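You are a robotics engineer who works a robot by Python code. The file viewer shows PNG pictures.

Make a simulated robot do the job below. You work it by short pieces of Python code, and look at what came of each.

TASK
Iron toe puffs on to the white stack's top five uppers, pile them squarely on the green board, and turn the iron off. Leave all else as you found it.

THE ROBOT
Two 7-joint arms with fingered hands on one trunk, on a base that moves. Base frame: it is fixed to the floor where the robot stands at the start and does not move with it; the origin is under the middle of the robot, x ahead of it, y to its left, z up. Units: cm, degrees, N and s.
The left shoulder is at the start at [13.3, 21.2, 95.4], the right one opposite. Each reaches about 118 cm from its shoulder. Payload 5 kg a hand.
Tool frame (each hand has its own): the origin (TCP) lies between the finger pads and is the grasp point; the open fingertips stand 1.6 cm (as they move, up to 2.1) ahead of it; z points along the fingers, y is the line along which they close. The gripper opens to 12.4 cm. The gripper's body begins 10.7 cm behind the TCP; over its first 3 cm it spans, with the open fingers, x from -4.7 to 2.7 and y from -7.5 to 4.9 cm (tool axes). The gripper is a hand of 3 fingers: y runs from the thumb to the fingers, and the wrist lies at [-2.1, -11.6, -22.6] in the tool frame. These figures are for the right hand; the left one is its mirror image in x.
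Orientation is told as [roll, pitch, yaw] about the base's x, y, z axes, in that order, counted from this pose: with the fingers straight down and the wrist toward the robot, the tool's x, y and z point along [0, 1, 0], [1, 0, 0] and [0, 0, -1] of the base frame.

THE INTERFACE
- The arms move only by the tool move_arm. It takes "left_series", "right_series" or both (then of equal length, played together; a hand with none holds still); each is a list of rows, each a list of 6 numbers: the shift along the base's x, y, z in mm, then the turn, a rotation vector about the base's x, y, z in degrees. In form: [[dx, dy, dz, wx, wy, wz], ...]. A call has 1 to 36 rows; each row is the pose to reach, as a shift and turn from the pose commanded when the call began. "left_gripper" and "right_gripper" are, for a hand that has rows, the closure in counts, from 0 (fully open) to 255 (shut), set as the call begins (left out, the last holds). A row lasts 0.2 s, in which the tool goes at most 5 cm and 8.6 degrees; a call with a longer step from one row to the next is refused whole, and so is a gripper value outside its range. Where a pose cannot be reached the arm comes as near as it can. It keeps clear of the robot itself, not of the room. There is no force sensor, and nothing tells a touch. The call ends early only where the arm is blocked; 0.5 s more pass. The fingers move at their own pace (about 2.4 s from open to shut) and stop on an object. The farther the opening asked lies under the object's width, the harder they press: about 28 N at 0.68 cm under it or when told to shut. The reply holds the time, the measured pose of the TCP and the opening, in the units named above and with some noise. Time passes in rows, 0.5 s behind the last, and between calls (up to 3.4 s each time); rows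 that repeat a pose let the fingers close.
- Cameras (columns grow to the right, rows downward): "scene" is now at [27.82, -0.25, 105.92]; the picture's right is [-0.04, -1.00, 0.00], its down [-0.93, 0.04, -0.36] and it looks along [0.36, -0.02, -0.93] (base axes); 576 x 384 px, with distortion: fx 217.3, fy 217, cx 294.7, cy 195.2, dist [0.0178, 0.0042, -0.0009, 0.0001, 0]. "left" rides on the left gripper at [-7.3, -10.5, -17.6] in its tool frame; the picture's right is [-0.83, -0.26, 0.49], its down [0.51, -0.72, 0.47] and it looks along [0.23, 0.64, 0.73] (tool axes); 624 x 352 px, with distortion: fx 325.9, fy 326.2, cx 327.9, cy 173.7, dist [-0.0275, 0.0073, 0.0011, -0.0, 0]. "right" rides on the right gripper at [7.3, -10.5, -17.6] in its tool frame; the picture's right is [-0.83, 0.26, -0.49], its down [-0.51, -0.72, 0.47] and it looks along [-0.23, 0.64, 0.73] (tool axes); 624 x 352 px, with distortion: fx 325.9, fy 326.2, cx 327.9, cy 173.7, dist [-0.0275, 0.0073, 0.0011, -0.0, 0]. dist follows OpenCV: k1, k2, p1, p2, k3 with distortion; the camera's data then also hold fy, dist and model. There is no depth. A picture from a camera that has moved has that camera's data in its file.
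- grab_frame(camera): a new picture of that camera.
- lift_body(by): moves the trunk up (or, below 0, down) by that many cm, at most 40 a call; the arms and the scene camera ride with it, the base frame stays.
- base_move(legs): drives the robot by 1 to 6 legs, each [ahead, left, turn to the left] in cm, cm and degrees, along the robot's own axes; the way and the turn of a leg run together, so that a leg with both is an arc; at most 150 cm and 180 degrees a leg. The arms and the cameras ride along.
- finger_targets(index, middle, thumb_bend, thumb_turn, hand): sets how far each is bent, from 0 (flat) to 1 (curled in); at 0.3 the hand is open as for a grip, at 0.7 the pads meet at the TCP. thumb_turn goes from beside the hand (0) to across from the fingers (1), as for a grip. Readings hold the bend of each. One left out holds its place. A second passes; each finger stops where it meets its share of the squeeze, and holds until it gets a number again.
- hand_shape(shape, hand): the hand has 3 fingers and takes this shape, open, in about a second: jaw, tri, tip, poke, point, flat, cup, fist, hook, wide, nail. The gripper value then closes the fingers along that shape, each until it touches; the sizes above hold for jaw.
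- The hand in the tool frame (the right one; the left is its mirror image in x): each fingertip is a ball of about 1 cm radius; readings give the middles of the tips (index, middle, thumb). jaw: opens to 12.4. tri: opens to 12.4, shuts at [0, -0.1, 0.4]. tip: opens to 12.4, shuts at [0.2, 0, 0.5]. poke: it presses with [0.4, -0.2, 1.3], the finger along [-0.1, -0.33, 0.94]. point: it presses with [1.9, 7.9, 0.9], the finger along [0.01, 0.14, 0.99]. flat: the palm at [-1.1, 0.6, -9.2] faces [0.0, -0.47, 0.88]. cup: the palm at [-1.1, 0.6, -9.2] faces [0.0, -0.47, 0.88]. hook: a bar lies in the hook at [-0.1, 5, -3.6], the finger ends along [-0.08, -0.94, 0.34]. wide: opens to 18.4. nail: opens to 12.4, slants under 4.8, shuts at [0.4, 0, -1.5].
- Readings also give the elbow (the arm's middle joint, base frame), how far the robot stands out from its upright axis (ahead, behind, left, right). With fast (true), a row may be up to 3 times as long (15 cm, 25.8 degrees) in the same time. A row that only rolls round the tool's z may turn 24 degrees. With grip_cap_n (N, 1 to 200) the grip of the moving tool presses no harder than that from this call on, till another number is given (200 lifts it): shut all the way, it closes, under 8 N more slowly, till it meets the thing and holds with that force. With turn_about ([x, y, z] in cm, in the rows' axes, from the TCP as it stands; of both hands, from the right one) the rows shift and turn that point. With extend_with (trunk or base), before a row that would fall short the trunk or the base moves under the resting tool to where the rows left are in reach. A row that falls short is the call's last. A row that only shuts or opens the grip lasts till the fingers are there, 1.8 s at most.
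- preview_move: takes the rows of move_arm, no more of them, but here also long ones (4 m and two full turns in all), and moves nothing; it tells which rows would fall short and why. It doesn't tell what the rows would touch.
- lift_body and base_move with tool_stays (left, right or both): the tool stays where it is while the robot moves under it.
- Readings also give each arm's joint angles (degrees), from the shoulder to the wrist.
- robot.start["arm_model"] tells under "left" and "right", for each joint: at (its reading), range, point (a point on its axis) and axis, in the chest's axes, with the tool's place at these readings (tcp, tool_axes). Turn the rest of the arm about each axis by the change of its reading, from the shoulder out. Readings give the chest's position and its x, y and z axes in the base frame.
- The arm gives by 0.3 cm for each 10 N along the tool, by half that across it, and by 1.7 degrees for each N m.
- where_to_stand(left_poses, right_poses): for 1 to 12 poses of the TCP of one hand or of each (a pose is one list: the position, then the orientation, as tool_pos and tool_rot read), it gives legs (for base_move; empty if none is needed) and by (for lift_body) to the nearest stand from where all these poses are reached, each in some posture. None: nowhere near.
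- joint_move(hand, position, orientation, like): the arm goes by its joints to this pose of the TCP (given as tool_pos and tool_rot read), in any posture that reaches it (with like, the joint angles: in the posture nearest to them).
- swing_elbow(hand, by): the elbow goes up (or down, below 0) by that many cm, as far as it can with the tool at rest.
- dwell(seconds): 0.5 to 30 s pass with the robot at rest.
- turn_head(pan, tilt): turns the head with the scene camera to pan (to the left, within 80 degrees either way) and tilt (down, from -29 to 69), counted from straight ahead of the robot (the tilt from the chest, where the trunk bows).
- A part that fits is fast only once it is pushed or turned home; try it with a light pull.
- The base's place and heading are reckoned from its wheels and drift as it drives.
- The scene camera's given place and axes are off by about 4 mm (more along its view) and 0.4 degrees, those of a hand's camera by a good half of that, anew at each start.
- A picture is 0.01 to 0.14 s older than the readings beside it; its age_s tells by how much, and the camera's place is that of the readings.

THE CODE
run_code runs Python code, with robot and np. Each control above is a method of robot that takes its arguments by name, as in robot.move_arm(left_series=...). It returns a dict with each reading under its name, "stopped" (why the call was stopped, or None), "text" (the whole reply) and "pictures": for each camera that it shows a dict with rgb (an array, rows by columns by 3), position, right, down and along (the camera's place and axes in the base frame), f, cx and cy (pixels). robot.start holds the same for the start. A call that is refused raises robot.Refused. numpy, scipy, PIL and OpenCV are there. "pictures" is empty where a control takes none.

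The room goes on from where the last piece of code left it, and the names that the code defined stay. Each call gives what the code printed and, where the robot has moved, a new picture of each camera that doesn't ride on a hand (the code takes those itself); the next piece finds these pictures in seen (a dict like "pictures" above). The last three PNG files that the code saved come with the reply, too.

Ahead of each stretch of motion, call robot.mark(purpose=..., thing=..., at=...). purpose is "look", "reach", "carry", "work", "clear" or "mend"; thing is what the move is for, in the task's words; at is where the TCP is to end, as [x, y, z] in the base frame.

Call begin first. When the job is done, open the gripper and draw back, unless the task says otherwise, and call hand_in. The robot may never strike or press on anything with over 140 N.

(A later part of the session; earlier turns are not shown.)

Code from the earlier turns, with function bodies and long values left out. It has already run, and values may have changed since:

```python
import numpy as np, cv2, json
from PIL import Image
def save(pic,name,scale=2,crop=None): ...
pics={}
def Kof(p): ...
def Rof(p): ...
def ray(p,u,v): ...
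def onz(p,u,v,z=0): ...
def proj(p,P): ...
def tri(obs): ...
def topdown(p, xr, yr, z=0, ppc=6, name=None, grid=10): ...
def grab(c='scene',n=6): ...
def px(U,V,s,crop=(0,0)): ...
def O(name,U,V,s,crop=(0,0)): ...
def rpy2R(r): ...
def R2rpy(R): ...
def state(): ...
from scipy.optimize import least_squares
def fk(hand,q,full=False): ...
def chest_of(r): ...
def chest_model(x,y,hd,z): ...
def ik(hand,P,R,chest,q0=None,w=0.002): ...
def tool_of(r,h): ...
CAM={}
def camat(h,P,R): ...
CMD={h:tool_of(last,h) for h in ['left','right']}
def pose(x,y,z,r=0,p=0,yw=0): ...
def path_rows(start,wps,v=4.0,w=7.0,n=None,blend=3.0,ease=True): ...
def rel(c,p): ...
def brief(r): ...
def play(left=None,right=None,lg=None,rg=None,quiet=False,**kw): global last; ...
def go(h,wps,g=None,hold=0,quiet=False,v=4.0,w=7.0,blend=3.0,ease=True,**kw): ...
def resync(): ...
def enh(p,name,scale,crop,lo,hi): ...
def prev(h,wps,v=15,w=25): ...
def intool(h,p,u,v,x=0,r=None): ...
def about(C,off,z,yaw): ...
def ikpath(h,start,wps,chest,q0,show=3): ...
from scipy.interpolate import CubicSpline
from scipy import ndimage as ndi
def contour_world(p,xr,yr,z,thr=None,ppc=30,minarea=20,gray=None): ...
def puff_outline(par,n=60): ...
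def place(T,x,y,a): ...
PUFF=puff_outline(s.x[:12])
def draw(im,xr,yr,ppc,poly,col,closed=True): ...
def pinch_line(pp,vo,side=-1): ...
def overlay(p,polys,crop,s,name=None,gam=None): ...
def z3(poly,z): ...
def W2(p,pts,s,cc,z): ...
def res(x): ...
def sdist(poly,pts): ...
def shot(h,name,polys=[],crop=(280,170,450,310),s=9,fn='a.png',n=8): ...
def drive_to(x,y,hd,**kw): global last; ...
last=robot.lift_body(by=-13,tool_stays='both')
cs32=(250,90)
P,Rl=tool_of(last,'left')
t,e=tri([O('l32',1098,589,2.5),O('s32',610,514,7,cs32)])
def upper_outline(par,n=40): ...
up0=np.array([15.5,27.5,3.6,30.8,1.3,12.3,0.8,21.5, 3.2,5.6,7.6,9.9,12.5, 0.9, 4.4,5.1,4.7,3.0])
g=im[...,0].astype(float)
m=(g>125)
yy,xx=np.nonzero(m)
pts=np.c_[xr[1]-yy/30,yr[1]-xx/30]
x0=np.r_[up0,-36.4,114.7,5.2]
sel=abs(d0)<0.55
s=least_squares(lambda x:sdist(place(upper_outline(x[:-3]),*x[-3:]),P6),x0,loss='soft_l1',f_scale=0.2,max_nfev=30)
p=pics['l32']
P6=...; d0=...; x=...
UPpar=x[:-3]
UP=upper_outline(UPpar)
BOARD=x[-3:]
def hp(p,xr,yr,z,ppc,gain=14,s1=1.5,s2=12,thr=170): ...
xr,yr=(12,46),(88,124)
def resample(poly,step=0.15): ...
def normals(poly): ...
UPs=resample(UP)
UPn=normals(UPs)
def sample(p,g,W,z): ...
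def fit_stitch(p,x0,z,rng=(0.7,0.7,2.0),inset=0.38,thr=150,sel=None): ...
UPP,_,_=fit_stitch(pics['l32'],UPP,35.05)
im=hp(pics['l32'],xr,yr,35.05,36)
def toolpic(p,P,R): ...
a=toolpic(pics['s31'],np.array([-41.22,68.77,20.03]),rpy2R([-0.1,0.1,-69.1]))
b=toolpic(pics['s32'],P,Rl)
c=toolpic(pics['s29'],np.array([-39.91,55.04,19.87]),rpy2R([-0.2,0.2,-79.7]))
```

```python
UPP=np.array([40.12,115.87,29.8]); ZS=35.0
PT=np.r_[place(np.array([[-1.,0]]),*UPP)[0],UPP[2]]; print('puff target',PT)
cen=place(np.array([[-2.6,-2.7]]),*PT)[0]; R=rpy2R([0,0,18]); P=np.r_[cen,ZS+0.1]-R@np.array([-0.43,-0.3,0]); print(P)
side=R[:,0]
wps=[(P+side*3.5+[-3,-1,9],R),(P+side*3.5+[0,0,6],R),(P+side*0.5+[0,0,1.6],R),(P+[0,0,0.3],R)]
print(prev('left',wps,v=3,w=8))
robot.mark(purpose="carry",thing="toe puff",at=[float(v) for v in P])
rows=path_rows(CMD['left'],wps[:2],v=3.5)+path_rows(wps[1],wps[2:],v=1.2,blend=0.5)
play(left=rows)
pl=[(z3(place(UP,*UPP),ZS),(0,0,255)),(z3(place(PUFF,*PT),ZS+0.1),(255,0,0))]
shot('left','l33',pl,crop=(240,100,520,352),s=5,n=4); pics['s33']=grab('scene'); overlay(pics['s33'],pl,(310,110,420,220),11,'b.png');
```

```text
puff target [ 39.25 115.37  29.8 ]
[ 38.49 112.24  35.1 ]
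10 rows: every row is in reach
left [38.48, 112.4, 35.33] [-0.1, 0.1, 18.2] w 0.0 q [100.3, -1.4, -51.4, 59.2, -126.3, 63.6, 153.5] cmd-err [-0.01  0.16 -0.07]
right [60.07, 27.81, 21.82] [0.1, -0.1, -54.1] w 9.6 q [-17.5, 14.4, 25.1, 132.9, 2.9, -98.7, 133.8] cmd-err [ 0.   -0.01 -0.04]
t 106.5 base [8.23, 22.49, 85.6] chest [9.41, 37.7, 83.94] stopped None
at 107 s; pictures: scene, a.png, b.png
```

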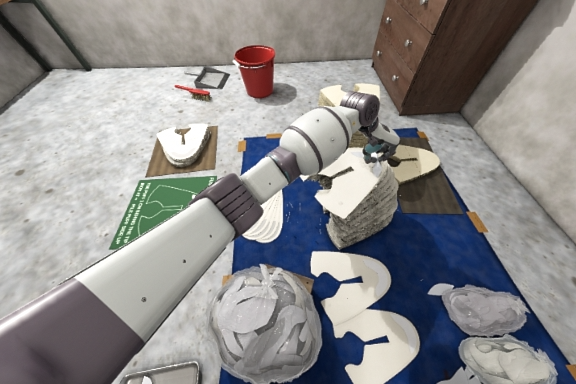

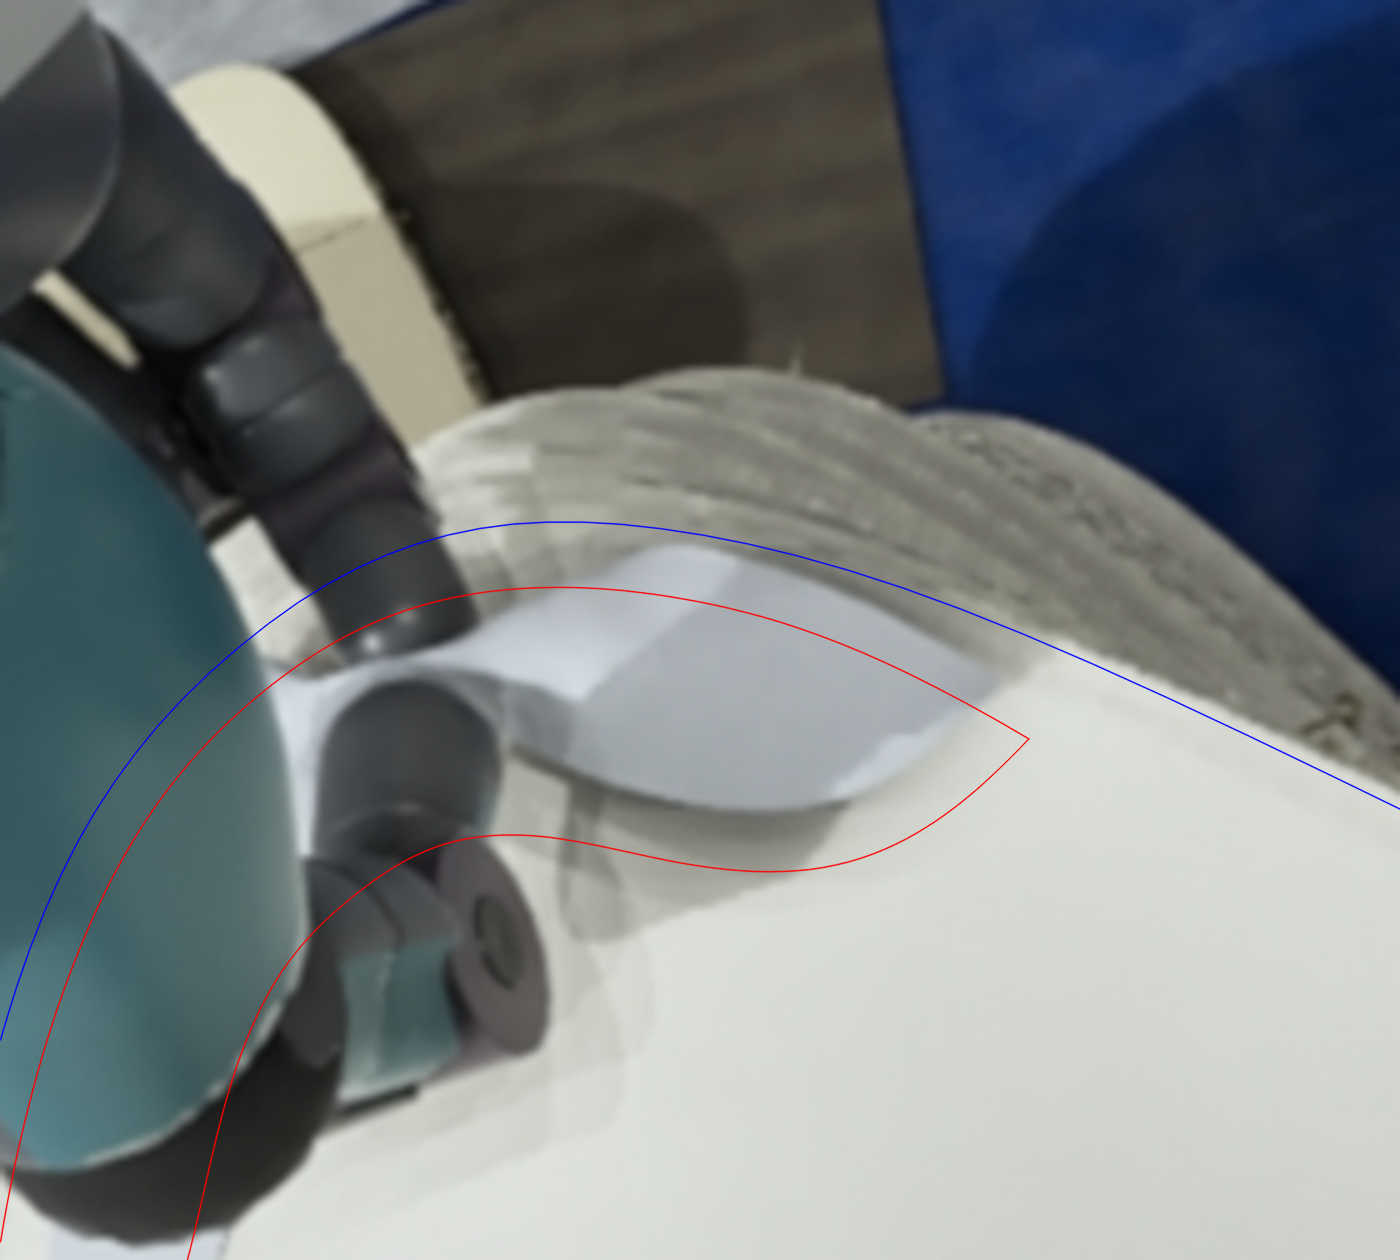

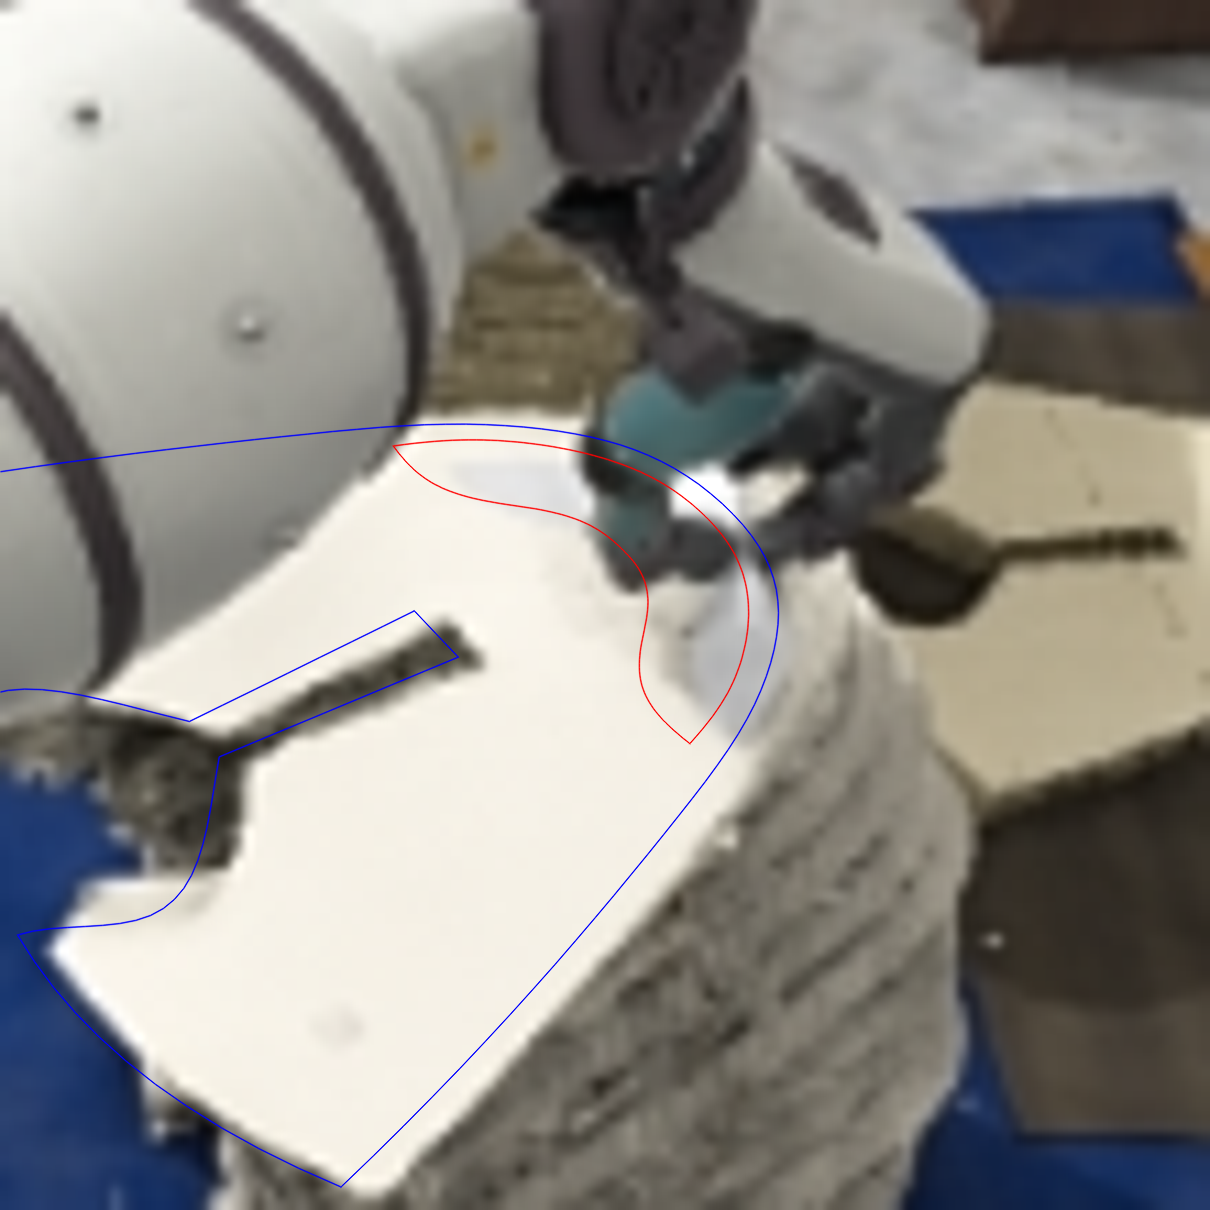

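```python
P1=CMD['left'][0]-R[:,1]*0.5+[0,0,-0.5]
go('left',[(P1,R)],v=0.5,quiet=True)
robot.mark(purpose="clear",thing="toe puff",at=[float(v) for v in P1])
go('left',[(P1,R)],g=150,hold=1); print(last['left_fingertips'],last['left_gripper_width'])
shot('left','l34',pl,crop=(240,100,520,352),s=5,n=3);
```

```text
left [38.1, 112.15, 34.73] [-0.1, 0.1, 18.2] w 5.11 q [99.6, -0.9, -51.5, 59.9, -126.5, 63.4, 153.5] cmd-err [ 0.09  0.06 -0.17]
right [60.07, 27.81, 21.82] [0.1, -0.1, -54.1] w 9.6 q [-17.5, 14.4, 25.1, 132.9, 2.9, -98.7, 133.8] cmd-err [ 0.   -0.01 -0.04]
t 109.5 base [8.23, 22.49, 85.6] chest [9.41, 37.7, 83.94] stopped None
[[-0.19, 3.54, -1.24], [1.26, -0.53, -5.66], [-0.3, -3.77, -1.36]] 5.11
at 109 s; pictures: scene, a.png
```

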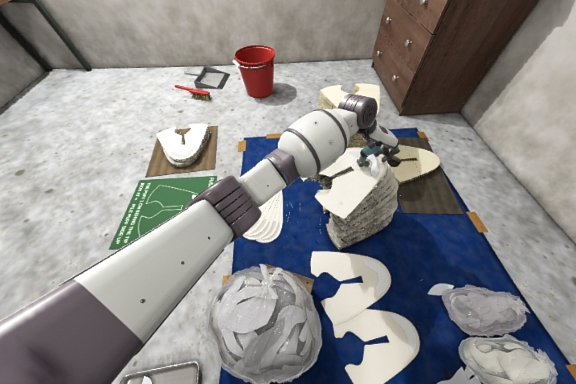

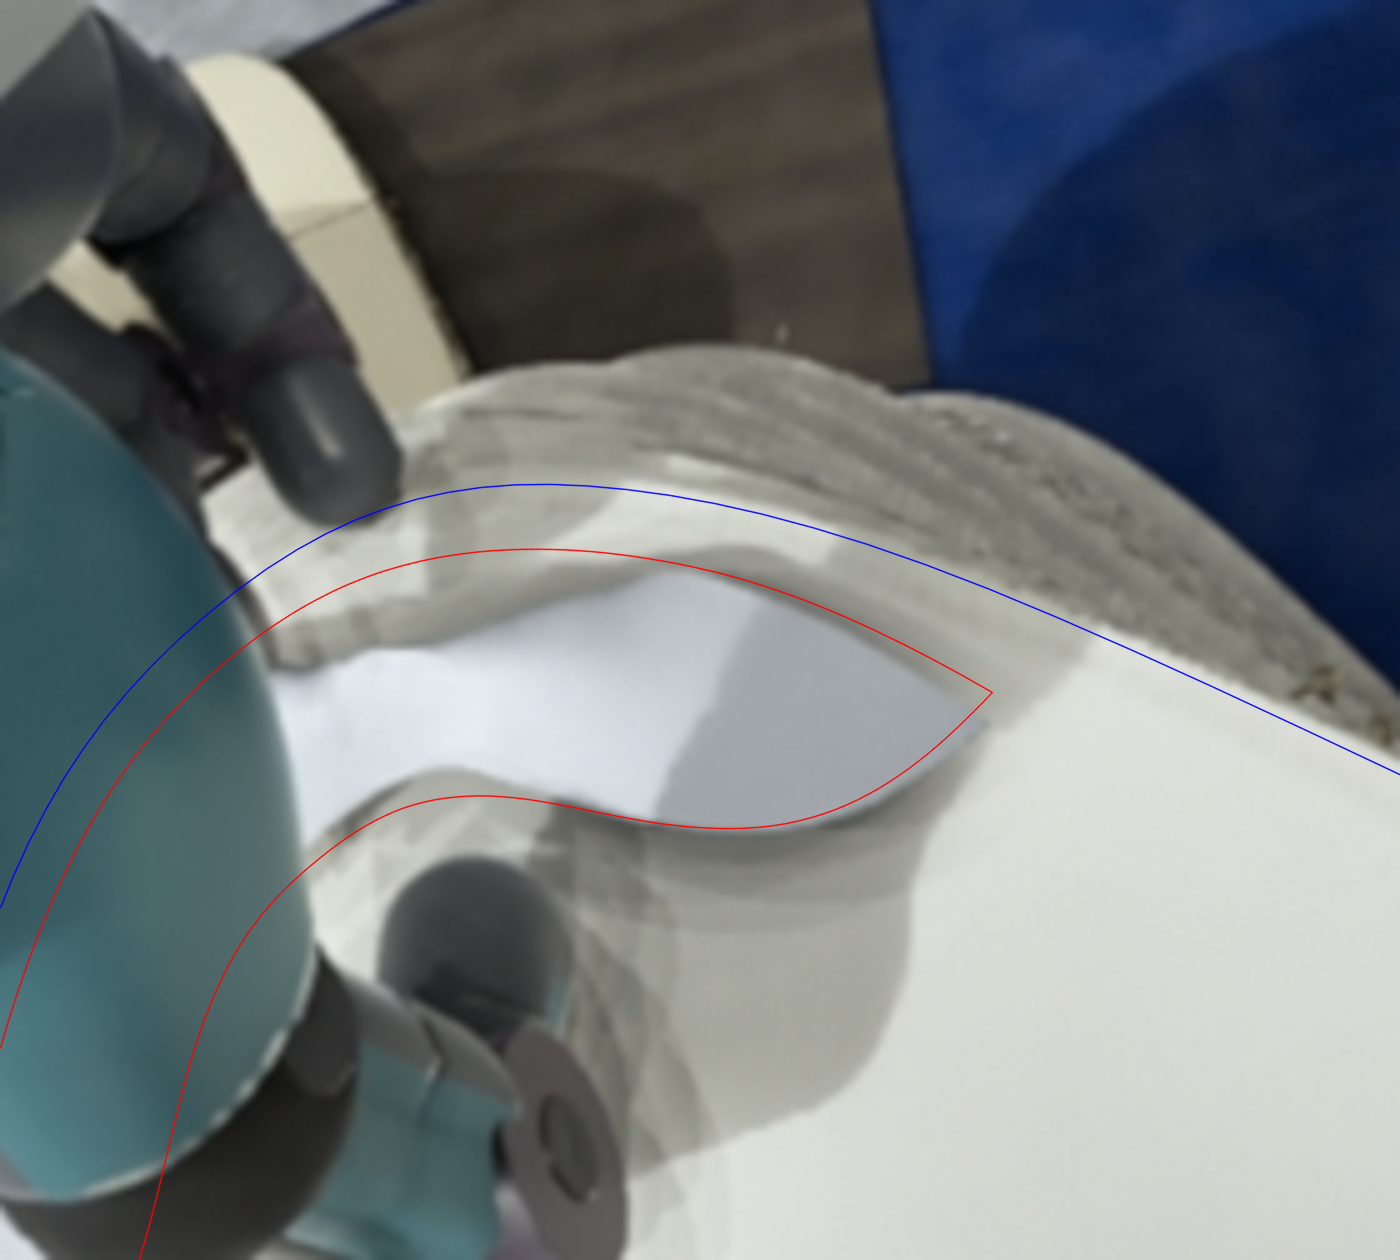

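```python
robot.mark(purpose="clear",thing="toe puff",at=[28,116,46])
wps=[(CMD['left'][0]+[0,0,4],R),pose(29,117,44,0,0,22)]
print(prev('left',wps,v=3,w=8))
go('left',wps,v=3,blend=1.5)
p=shot('left','l35',pl,crop=(290,60,530,300),s=6,n=8); pics['s35']=grab('scene'); overlay(pics['s35'],[],(330,125,410,205),14,'b.png');
```

```text
6 rows: every row is in reach
left [29.03, 116.9, 43.85] [0.1, -0.2, 21.8] w 5.11 q [103.6, 6.4, -46.7, 66.3, -123.1, 70.6, 155.3] cmd-err [ 0.03 -0.1  -0.15]
right [60.07, 27.8, 21.83] [0.1, -0.1, -54.1] w 9.6 q [-17.6, 14.4, 25.1, 132.9, 2.9, -98.6, 133.8] cmd-err [ 0.   -0.02 -0.03]
t 111.2 base [8.23, 22.49, 85.6] chest [9.41, 37.7, 83.94] stopped None
at 111 s; pictures: scene, a.png, b.png
```

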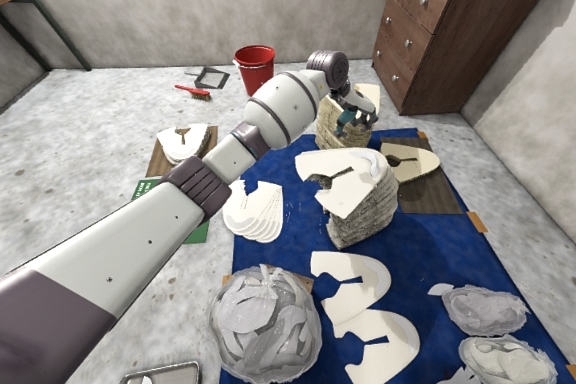

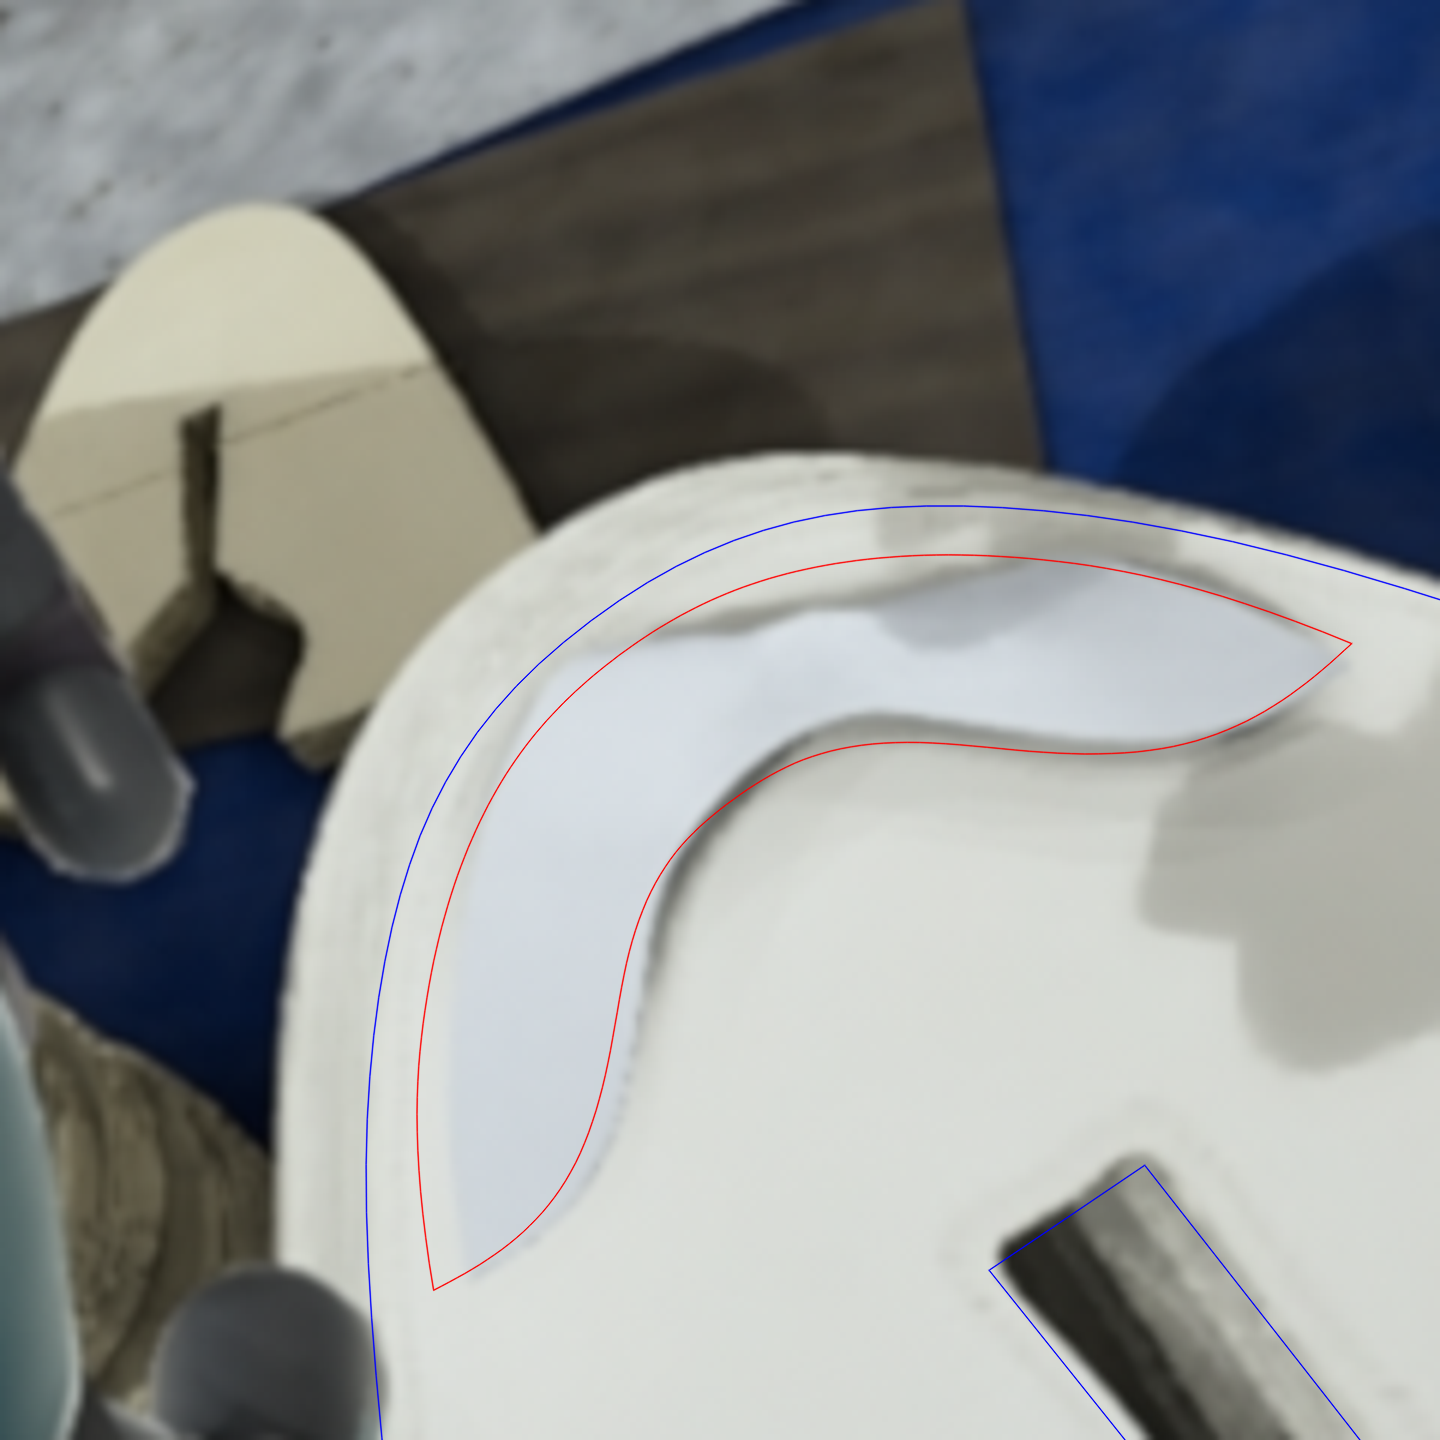

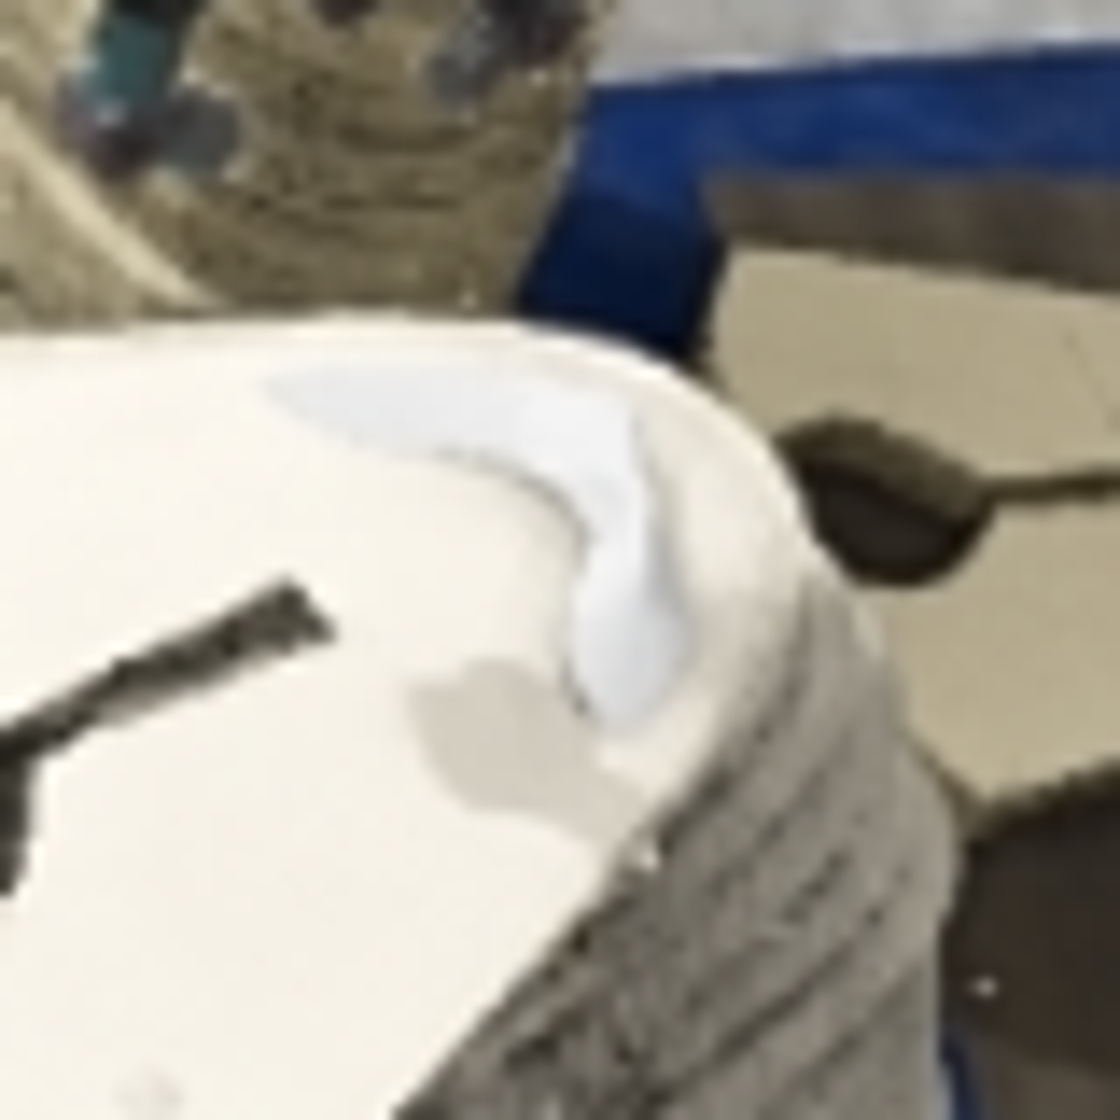

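```python
def look_pose(h,cam,target,uv,roll=0):
    """tool pose with the camera at cam and target seen at pixel uv, tool roll fixed"""
    cam=np.array(cam,float); az=np.degrees(np.arctan2(target[1]-cam[1],target[0]-cam[0]))
    def mk(x):
        R=rpy2R([roll,x[0],x[1]]); return cam-R@CAM[h][0],R
    s=least_squares(lambda x:proj(camat(h,*mk(x)),target)[0]-uv,[0,az]); return mk(s.x)
ch=chest_of(last)
for cam in ([62,88,52],[60,86,50],[64,94,52]):
    P,R=look_pose('right',cam,[39,112,35.5],(250,150))
    s=ik('right',P,R,ch,[60,20,0,100,0,-60,-30]); print(cam,P,R2rpy(R),np.round(s[0]),s[1:], 'fingers',P+R@[0,11,0])
```

```text
[62, 88, 52] [ 55.55 105.3   40.57] [  0.   -25.86 133.57] [ 70.  19.  24.  84.  66. -88. -63.] (np.float64(0.0003654912330101845), np.float64(0.001644433689401277)) fingers [ 48.73 112.47  45.37]
[60, 86, 50] [ 54.69 104.22  39.46] [  0.   -28.8  128.72] [ 66.  17.  25.  89.  67. -82. -61.] (np.float64(0.00036532391903830637), np.float64(0.0016722436548250877)) fingers [ 48.66 111.74  44.76]
[64, 94, 52] [ 54.81 109.63  40.05] [  0.   -24.08 144.03] [ 80.  18.  22.  70.  64. -95. -73.] (np.float64(0.0005068359498840827), np.float64(0.0018521928410784082)) fingers [ 46.69 115.52  44.54]
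at 111 s; pictures: none, as the robot has not moved
```

```python
robot.mark(purpose="mend",thing="creased toe puff (look at the fold)",at=[55.5,105.3,40.6])
last=robot.hand_shape(shape='jaw',hand='right')
s=ik('right',[64,75,48],rpy2R([0,-10,100]),ch,[45,20,10,110,30,-80,-30]); print(s)
last=robot.joint_move(hand='right',position=[64,75,48],orientation=[0,-10,100],like=[float(v) for v in s[0]]); CMD['right']=pose(64,75,48,0,-10,100); brief(last)
P,R=look_pose('right',[62,88,52],[39,112,35.5],(250,150))
print(prev('right',[(P,R)],v=5,w=8))
go('right',[(P,R)])
p=shot('right','r36',[],crop=(170,90,330,210),s=9,n=8); save(p,'b.png',2.5)
```

```text
(array([ 38.64,  22.85,  46.72, 128.27,  58.68, -93.68, -26.25]), np.float64(0.000390264001259783), np.float64(0.0004989373856225487))
left [29.03, 116.91, 43.83] [0.2, -0.2, 21.8] w 5.11 q [103.6, 6.4, -46.7, 66.2, -123.1, 70.6, 155.2] cmd-err [ 0.03 -0.09 -0.17]
right [63.89, 75.05, 47.96] [-0.1, -9.7, 100.1] w 11.91 q [22.2, 37.3, 43.1, 128.3, 66.2, -74.6, -16.2] cmd-err [-0.11  0.05 -0.04]
t 116.3 base [8.23, 22.49, 85.6] chest [9.51, 37.85, 84.1] stopped None
7 rows: every row is in reach
left [29.04, 116.9, 43.82] [0.2, -0.2, 21.8] w 5.11 q [103.6, 6.4, -46.7, 66.3, -123.1, 70.6, 155.3] cmd-err [ 0.04 -0.1  -0.18]
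right [55.69, 105.23, 40.64] [0.1, -25.8, 133.7] w 11.91 q [65.1, 36.5, 4.3, 84.3, 86.2, -68.4, -58.5] cmd-err [ 0.14 -0.07  0.07]
t 119.4 base [8.23, 22.49, 85.6] chest [9.48, 37.69, 84.05] stopped None
at 119 s; pictures: scene, a.png, b.png
```

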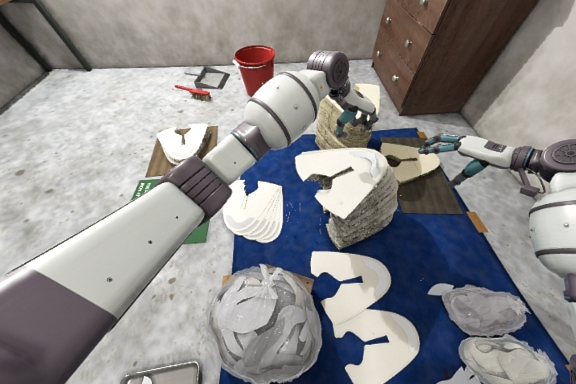

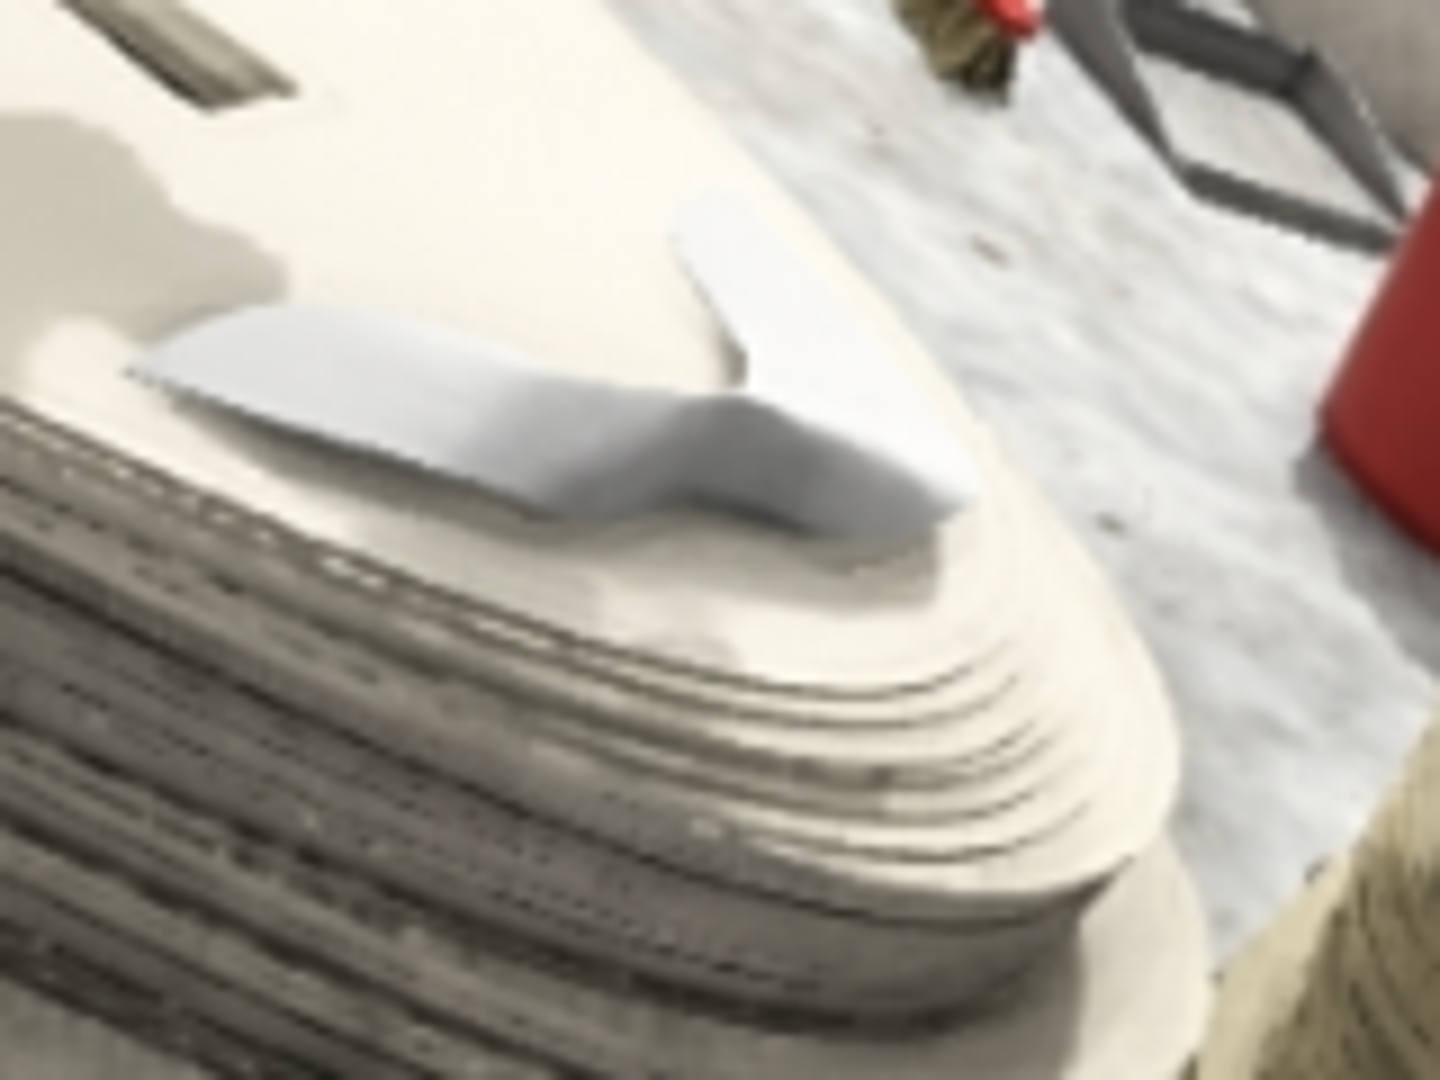

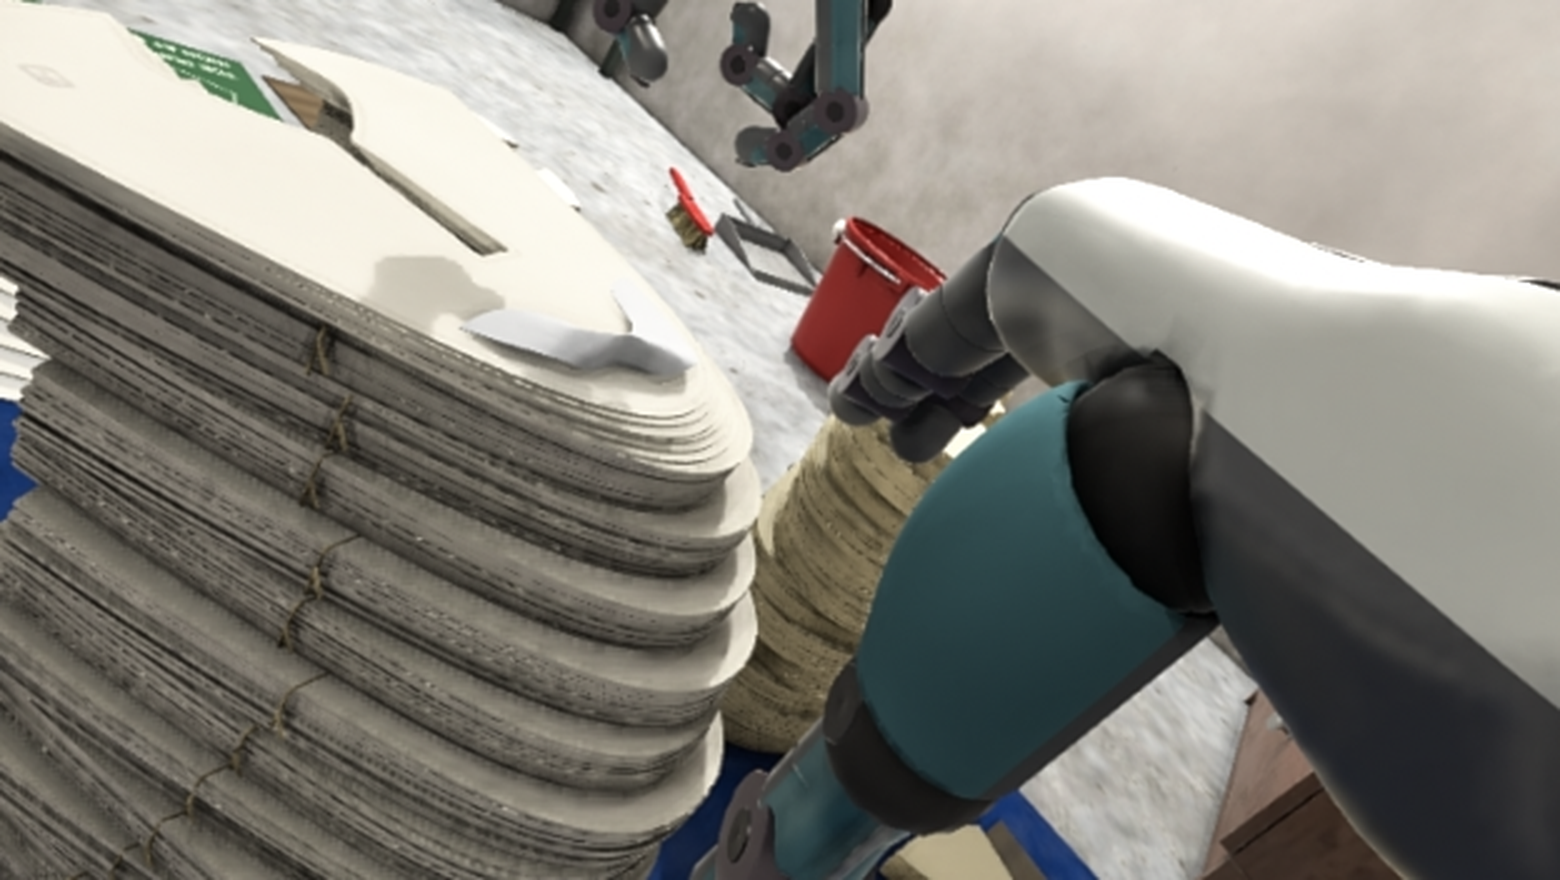

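```python
c36=(170,90); c35=(290,60)
def toU(X,UPP=None):
    UPP=globals()['UPP'] if UPP is None else UPP
    a=np.radians(UPP[2]); d=np.array(X[:2])-UPP[:2]; return np.r_[d@[np.cos(a),np.sin(a)],d@[-np.sin(a),np.cos(a)],X[2:]]
for nm,a,b in [('ridge',(740,395),(845,610)),('short tip',(125,374),(1347,668)),('left corner',(985,500),(560,660)),('right corner',(570,520),(1065,565)),('slit b',(213,112),(1145,1150)),('slit a',(297,93),(997,1250))]:
    X,e=tri([O('r36',*a,9,c36),O('l35',*b,6,c35)]); print(nm,X,toU(X),e)
for U,V in [(690,505),(760,520),(860,545),(620,518)]:
    print(U,V,[toU(onz(pics['r36'],*px(U,V,9,c36),z)) for z in (35.0,35.3,35.6)])
```

```text
ridge [ 38.16 111.48  36.86] [-3.88 -2.83 36.86] [array([-1.8, -0. ]), array([-2., -1.])]
short tip [ 36.62 105.17  34.93] [-8.35 -7.54 34.93] [array([0.1, 0. ]), array([0.1, 0. ])]
left corner [ 38.69 115.99  36.21] [-1.18  0.81 36.21] [array([-0.3,  0. ]), array([-0.2, -0.2])]
right corner [ 39.2  108.79  35.48] [-4.32 -5.69 35.48] [array([-4.8, -0.4]), array([-5.2, -2.2])]
slit b [ 30.34 108.8   34.98] [-12.    -1.27  34.98] [array([-0.6, -0.1]), array([-0.9, -0.4])]
slit a [ 29.19 110.67  34.93] [-12.07   0.93  34.93] [array([0.2, 0.1]), array([0.3, 0.1])]
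690 505 [array([-3.75, -2.07, 35.  ]), array([-3.59, -2.66, 35.3 ]), array([-3.43, -3.26, 35.6 ])]
760 520 [array([-3.1 , -1.23, 35.  ]), array([-2.95, -1.83, 35.3 ]), array([-2.8 , -2.44, 35.6 ])]
860 545 [array([-2.08, -0.04, 35.  ]), array([-1.95, -0.66, 35.3 ]), array([-1.82, -1.29, 35.6 ])]
620 518 [array([-4.03, -3.48, 35.  ]), array([-3.86, -4.04, 35.3 ]), array([-3.7 , -4.61, 35.6 ])]
at 119 s; pictures: none, as the robot has not moved
```

```python
ZS=34.95
robot.mark(purpose="mend",thing="creased toe puff",at=[38.6,111.5,38.5])
last=robot.hand_shape(shape='poke',hand='left'); print(last['left_fingertips'],last['left_bend'])
out=np.array([np.cos(np.radians(4)),np.sin(np.radians(4)),0]); ridge=np.array([38.16,111.48,36.86]); R=rpy2R([0,0,8])
tip=np.array([-0.4,0.0,0.4])
def ballpose(C): return (np.array(C)-R@tip,R)
wps=[ballpose(ridge+out*0.5+[0,0,4]),ballpose(ridge+out*0.5+[0,0,1.6])]
print(prev('left',wps,v=3,w=8))
go('left',wps,v=3,blend=1); print(last['left_fingertips'],last['left_bend'])
P,Rm=tool_of(last,'left'); print('ball',P+Rm@np.array(last['left_fingertips'][0]))
shot('right','r37',[],crop=(170,60,330,210),s=8,n=4); shot('left','l37',pl,crop=(240,100,520,352),s=4,n=3,fn='b.png');
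```

```text
[[-0.37, 0.35, 0.54], [1.31, -0.3, -5.5], [-1.44, 0.0, -4.48]] [0.7, 0.92, 1.0, 0.92]
5 rows: every row is in reach
left [38.54, 111.84, 38.97] [-0.1, 0.1, 8.3] w 0.01 q [104.7, -0.8, -54.3, 57.9, -116.3, 66.7, 144.3] cmd-err [-0.06 -0.07  0.11]
right [55.69, 105.23, 40.67] [0.1, -25.8, 133.7] w 11.91 q [65.1, 36.6, 4.3, 84.4, 86.2, -68.4, -58.5] cmd-err [ 0.14 -0.07  0.1 ]
t 122.9 base [8.23, 22.49, 85.6] chest [9.48, 37.68, 84.03] stopped None
[[-0.49, -0.02, 0.39], [1.35, -0.31, -5.67], [-0.9, -0.53, -4.93]] [0.71, 0.93, 1.0, 1.0]
ball [ 38.59 111.35  38.58]
at 123 s; pictures: scene, a.png, b.png
```

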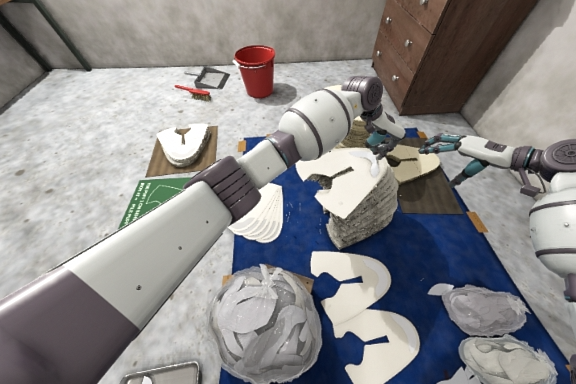

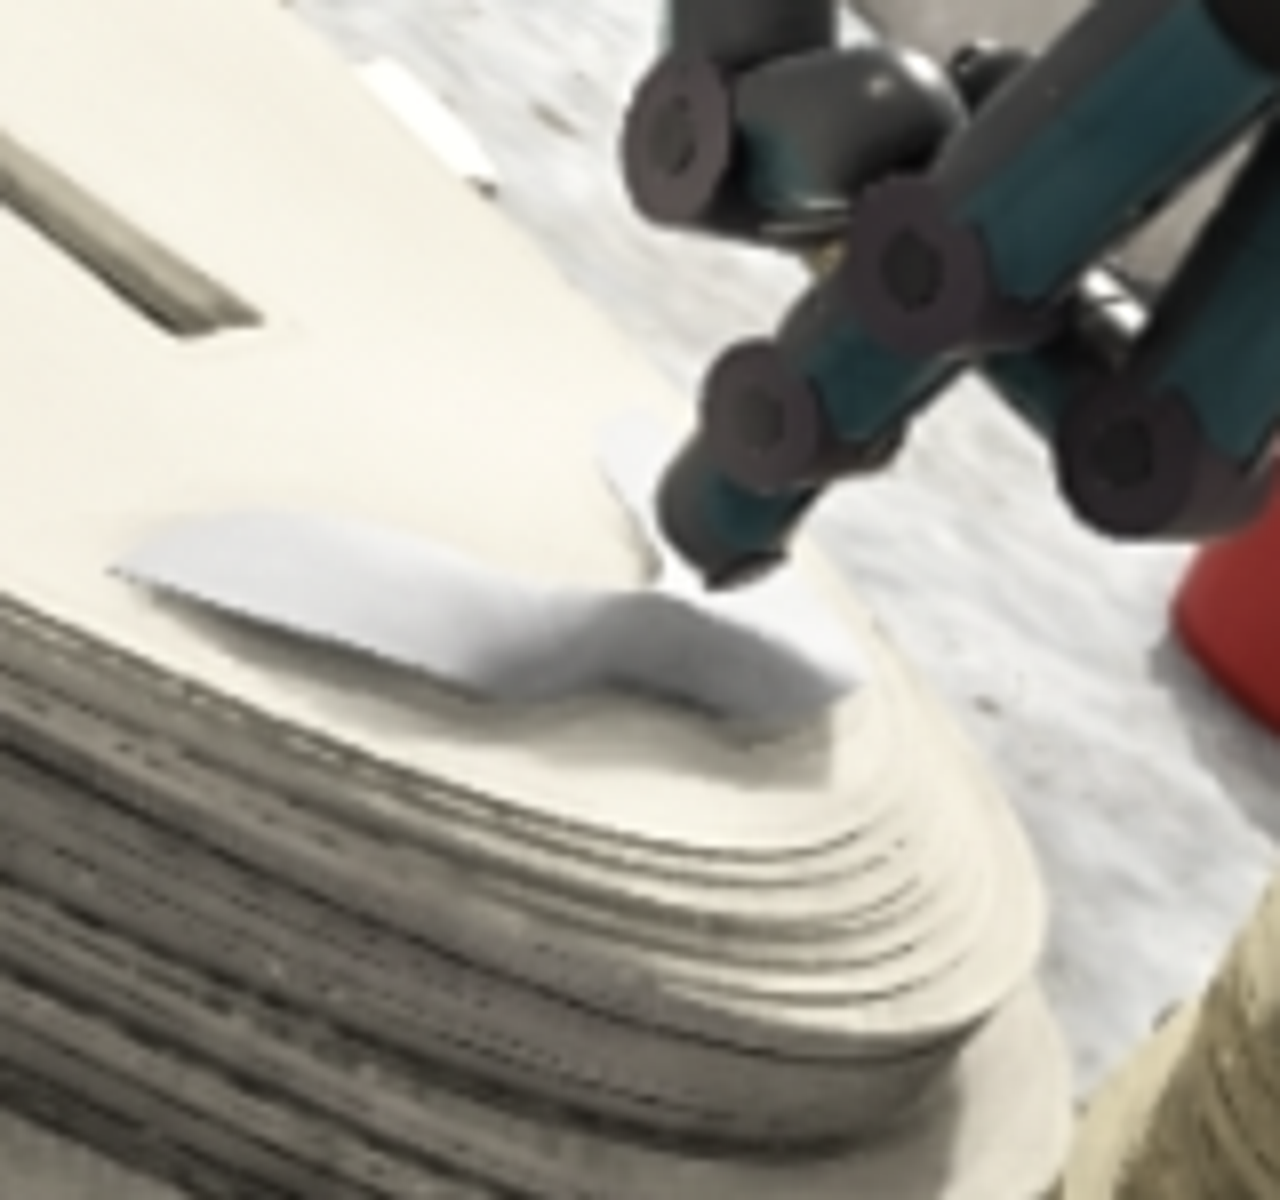

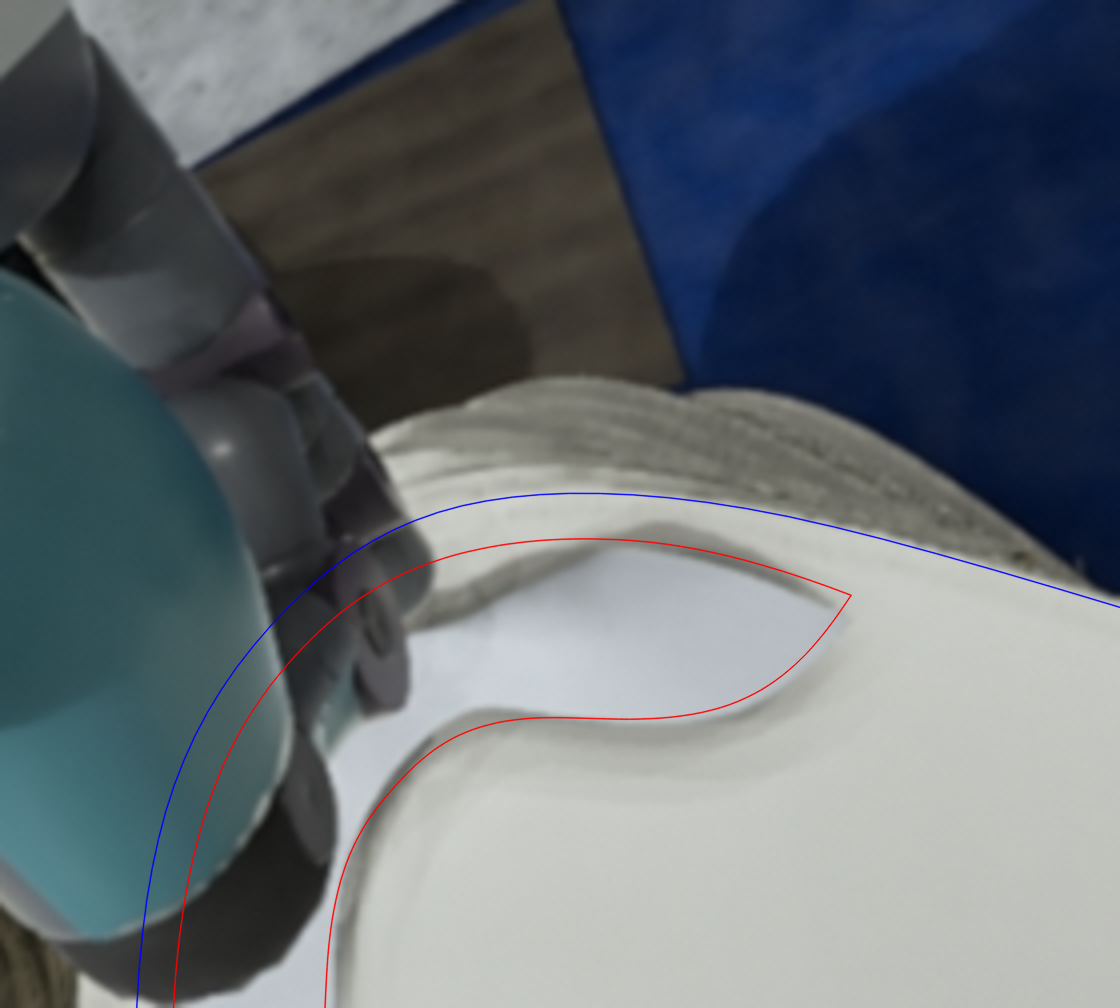

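```python
tip=np.array([-0.49,-0.02,0.39])
b0=ridge*[1,1,0]
wps=[ballpose(b0+out*0.55+[0,0,37.4]),ballpose(b0+out*0.1+[0,0,37.1]),ballpose(b0-out*0.7+[0,0,36.75])]
go('left',wps,v=0.5,blend=0.2)
shot('right','r38',[],crop=(170,60,330,210),s=8,n=3); shot('left','l38',pl,crop=(240,100,520,352),s=4,n=3,fn='b.png');
```

```text
left [37.42, 112.03, 36.94] [-0.1, 0.0, 8.3] w 0.01 q [103.4, 0.3, -54.2, 58.2, -116.1, 65.8, 143.0] cmd-err [ 0.01  0.11 -0.2 ]
right [55.68, 105.24, 40.65] [0.1, -25.8, 133.7] w 11.91 q [65.1, 36.5, 4.3, 84.3, 86.2, -68.4, -58.5] cmd-err [ 0.13 -0.06  0.08]
t 124.6 base [8.23, 22.49, 85.6] chest [9.48, 37.69, 84.03] stopped None
at 125 s; pictures: scene, a.png, b.png
```

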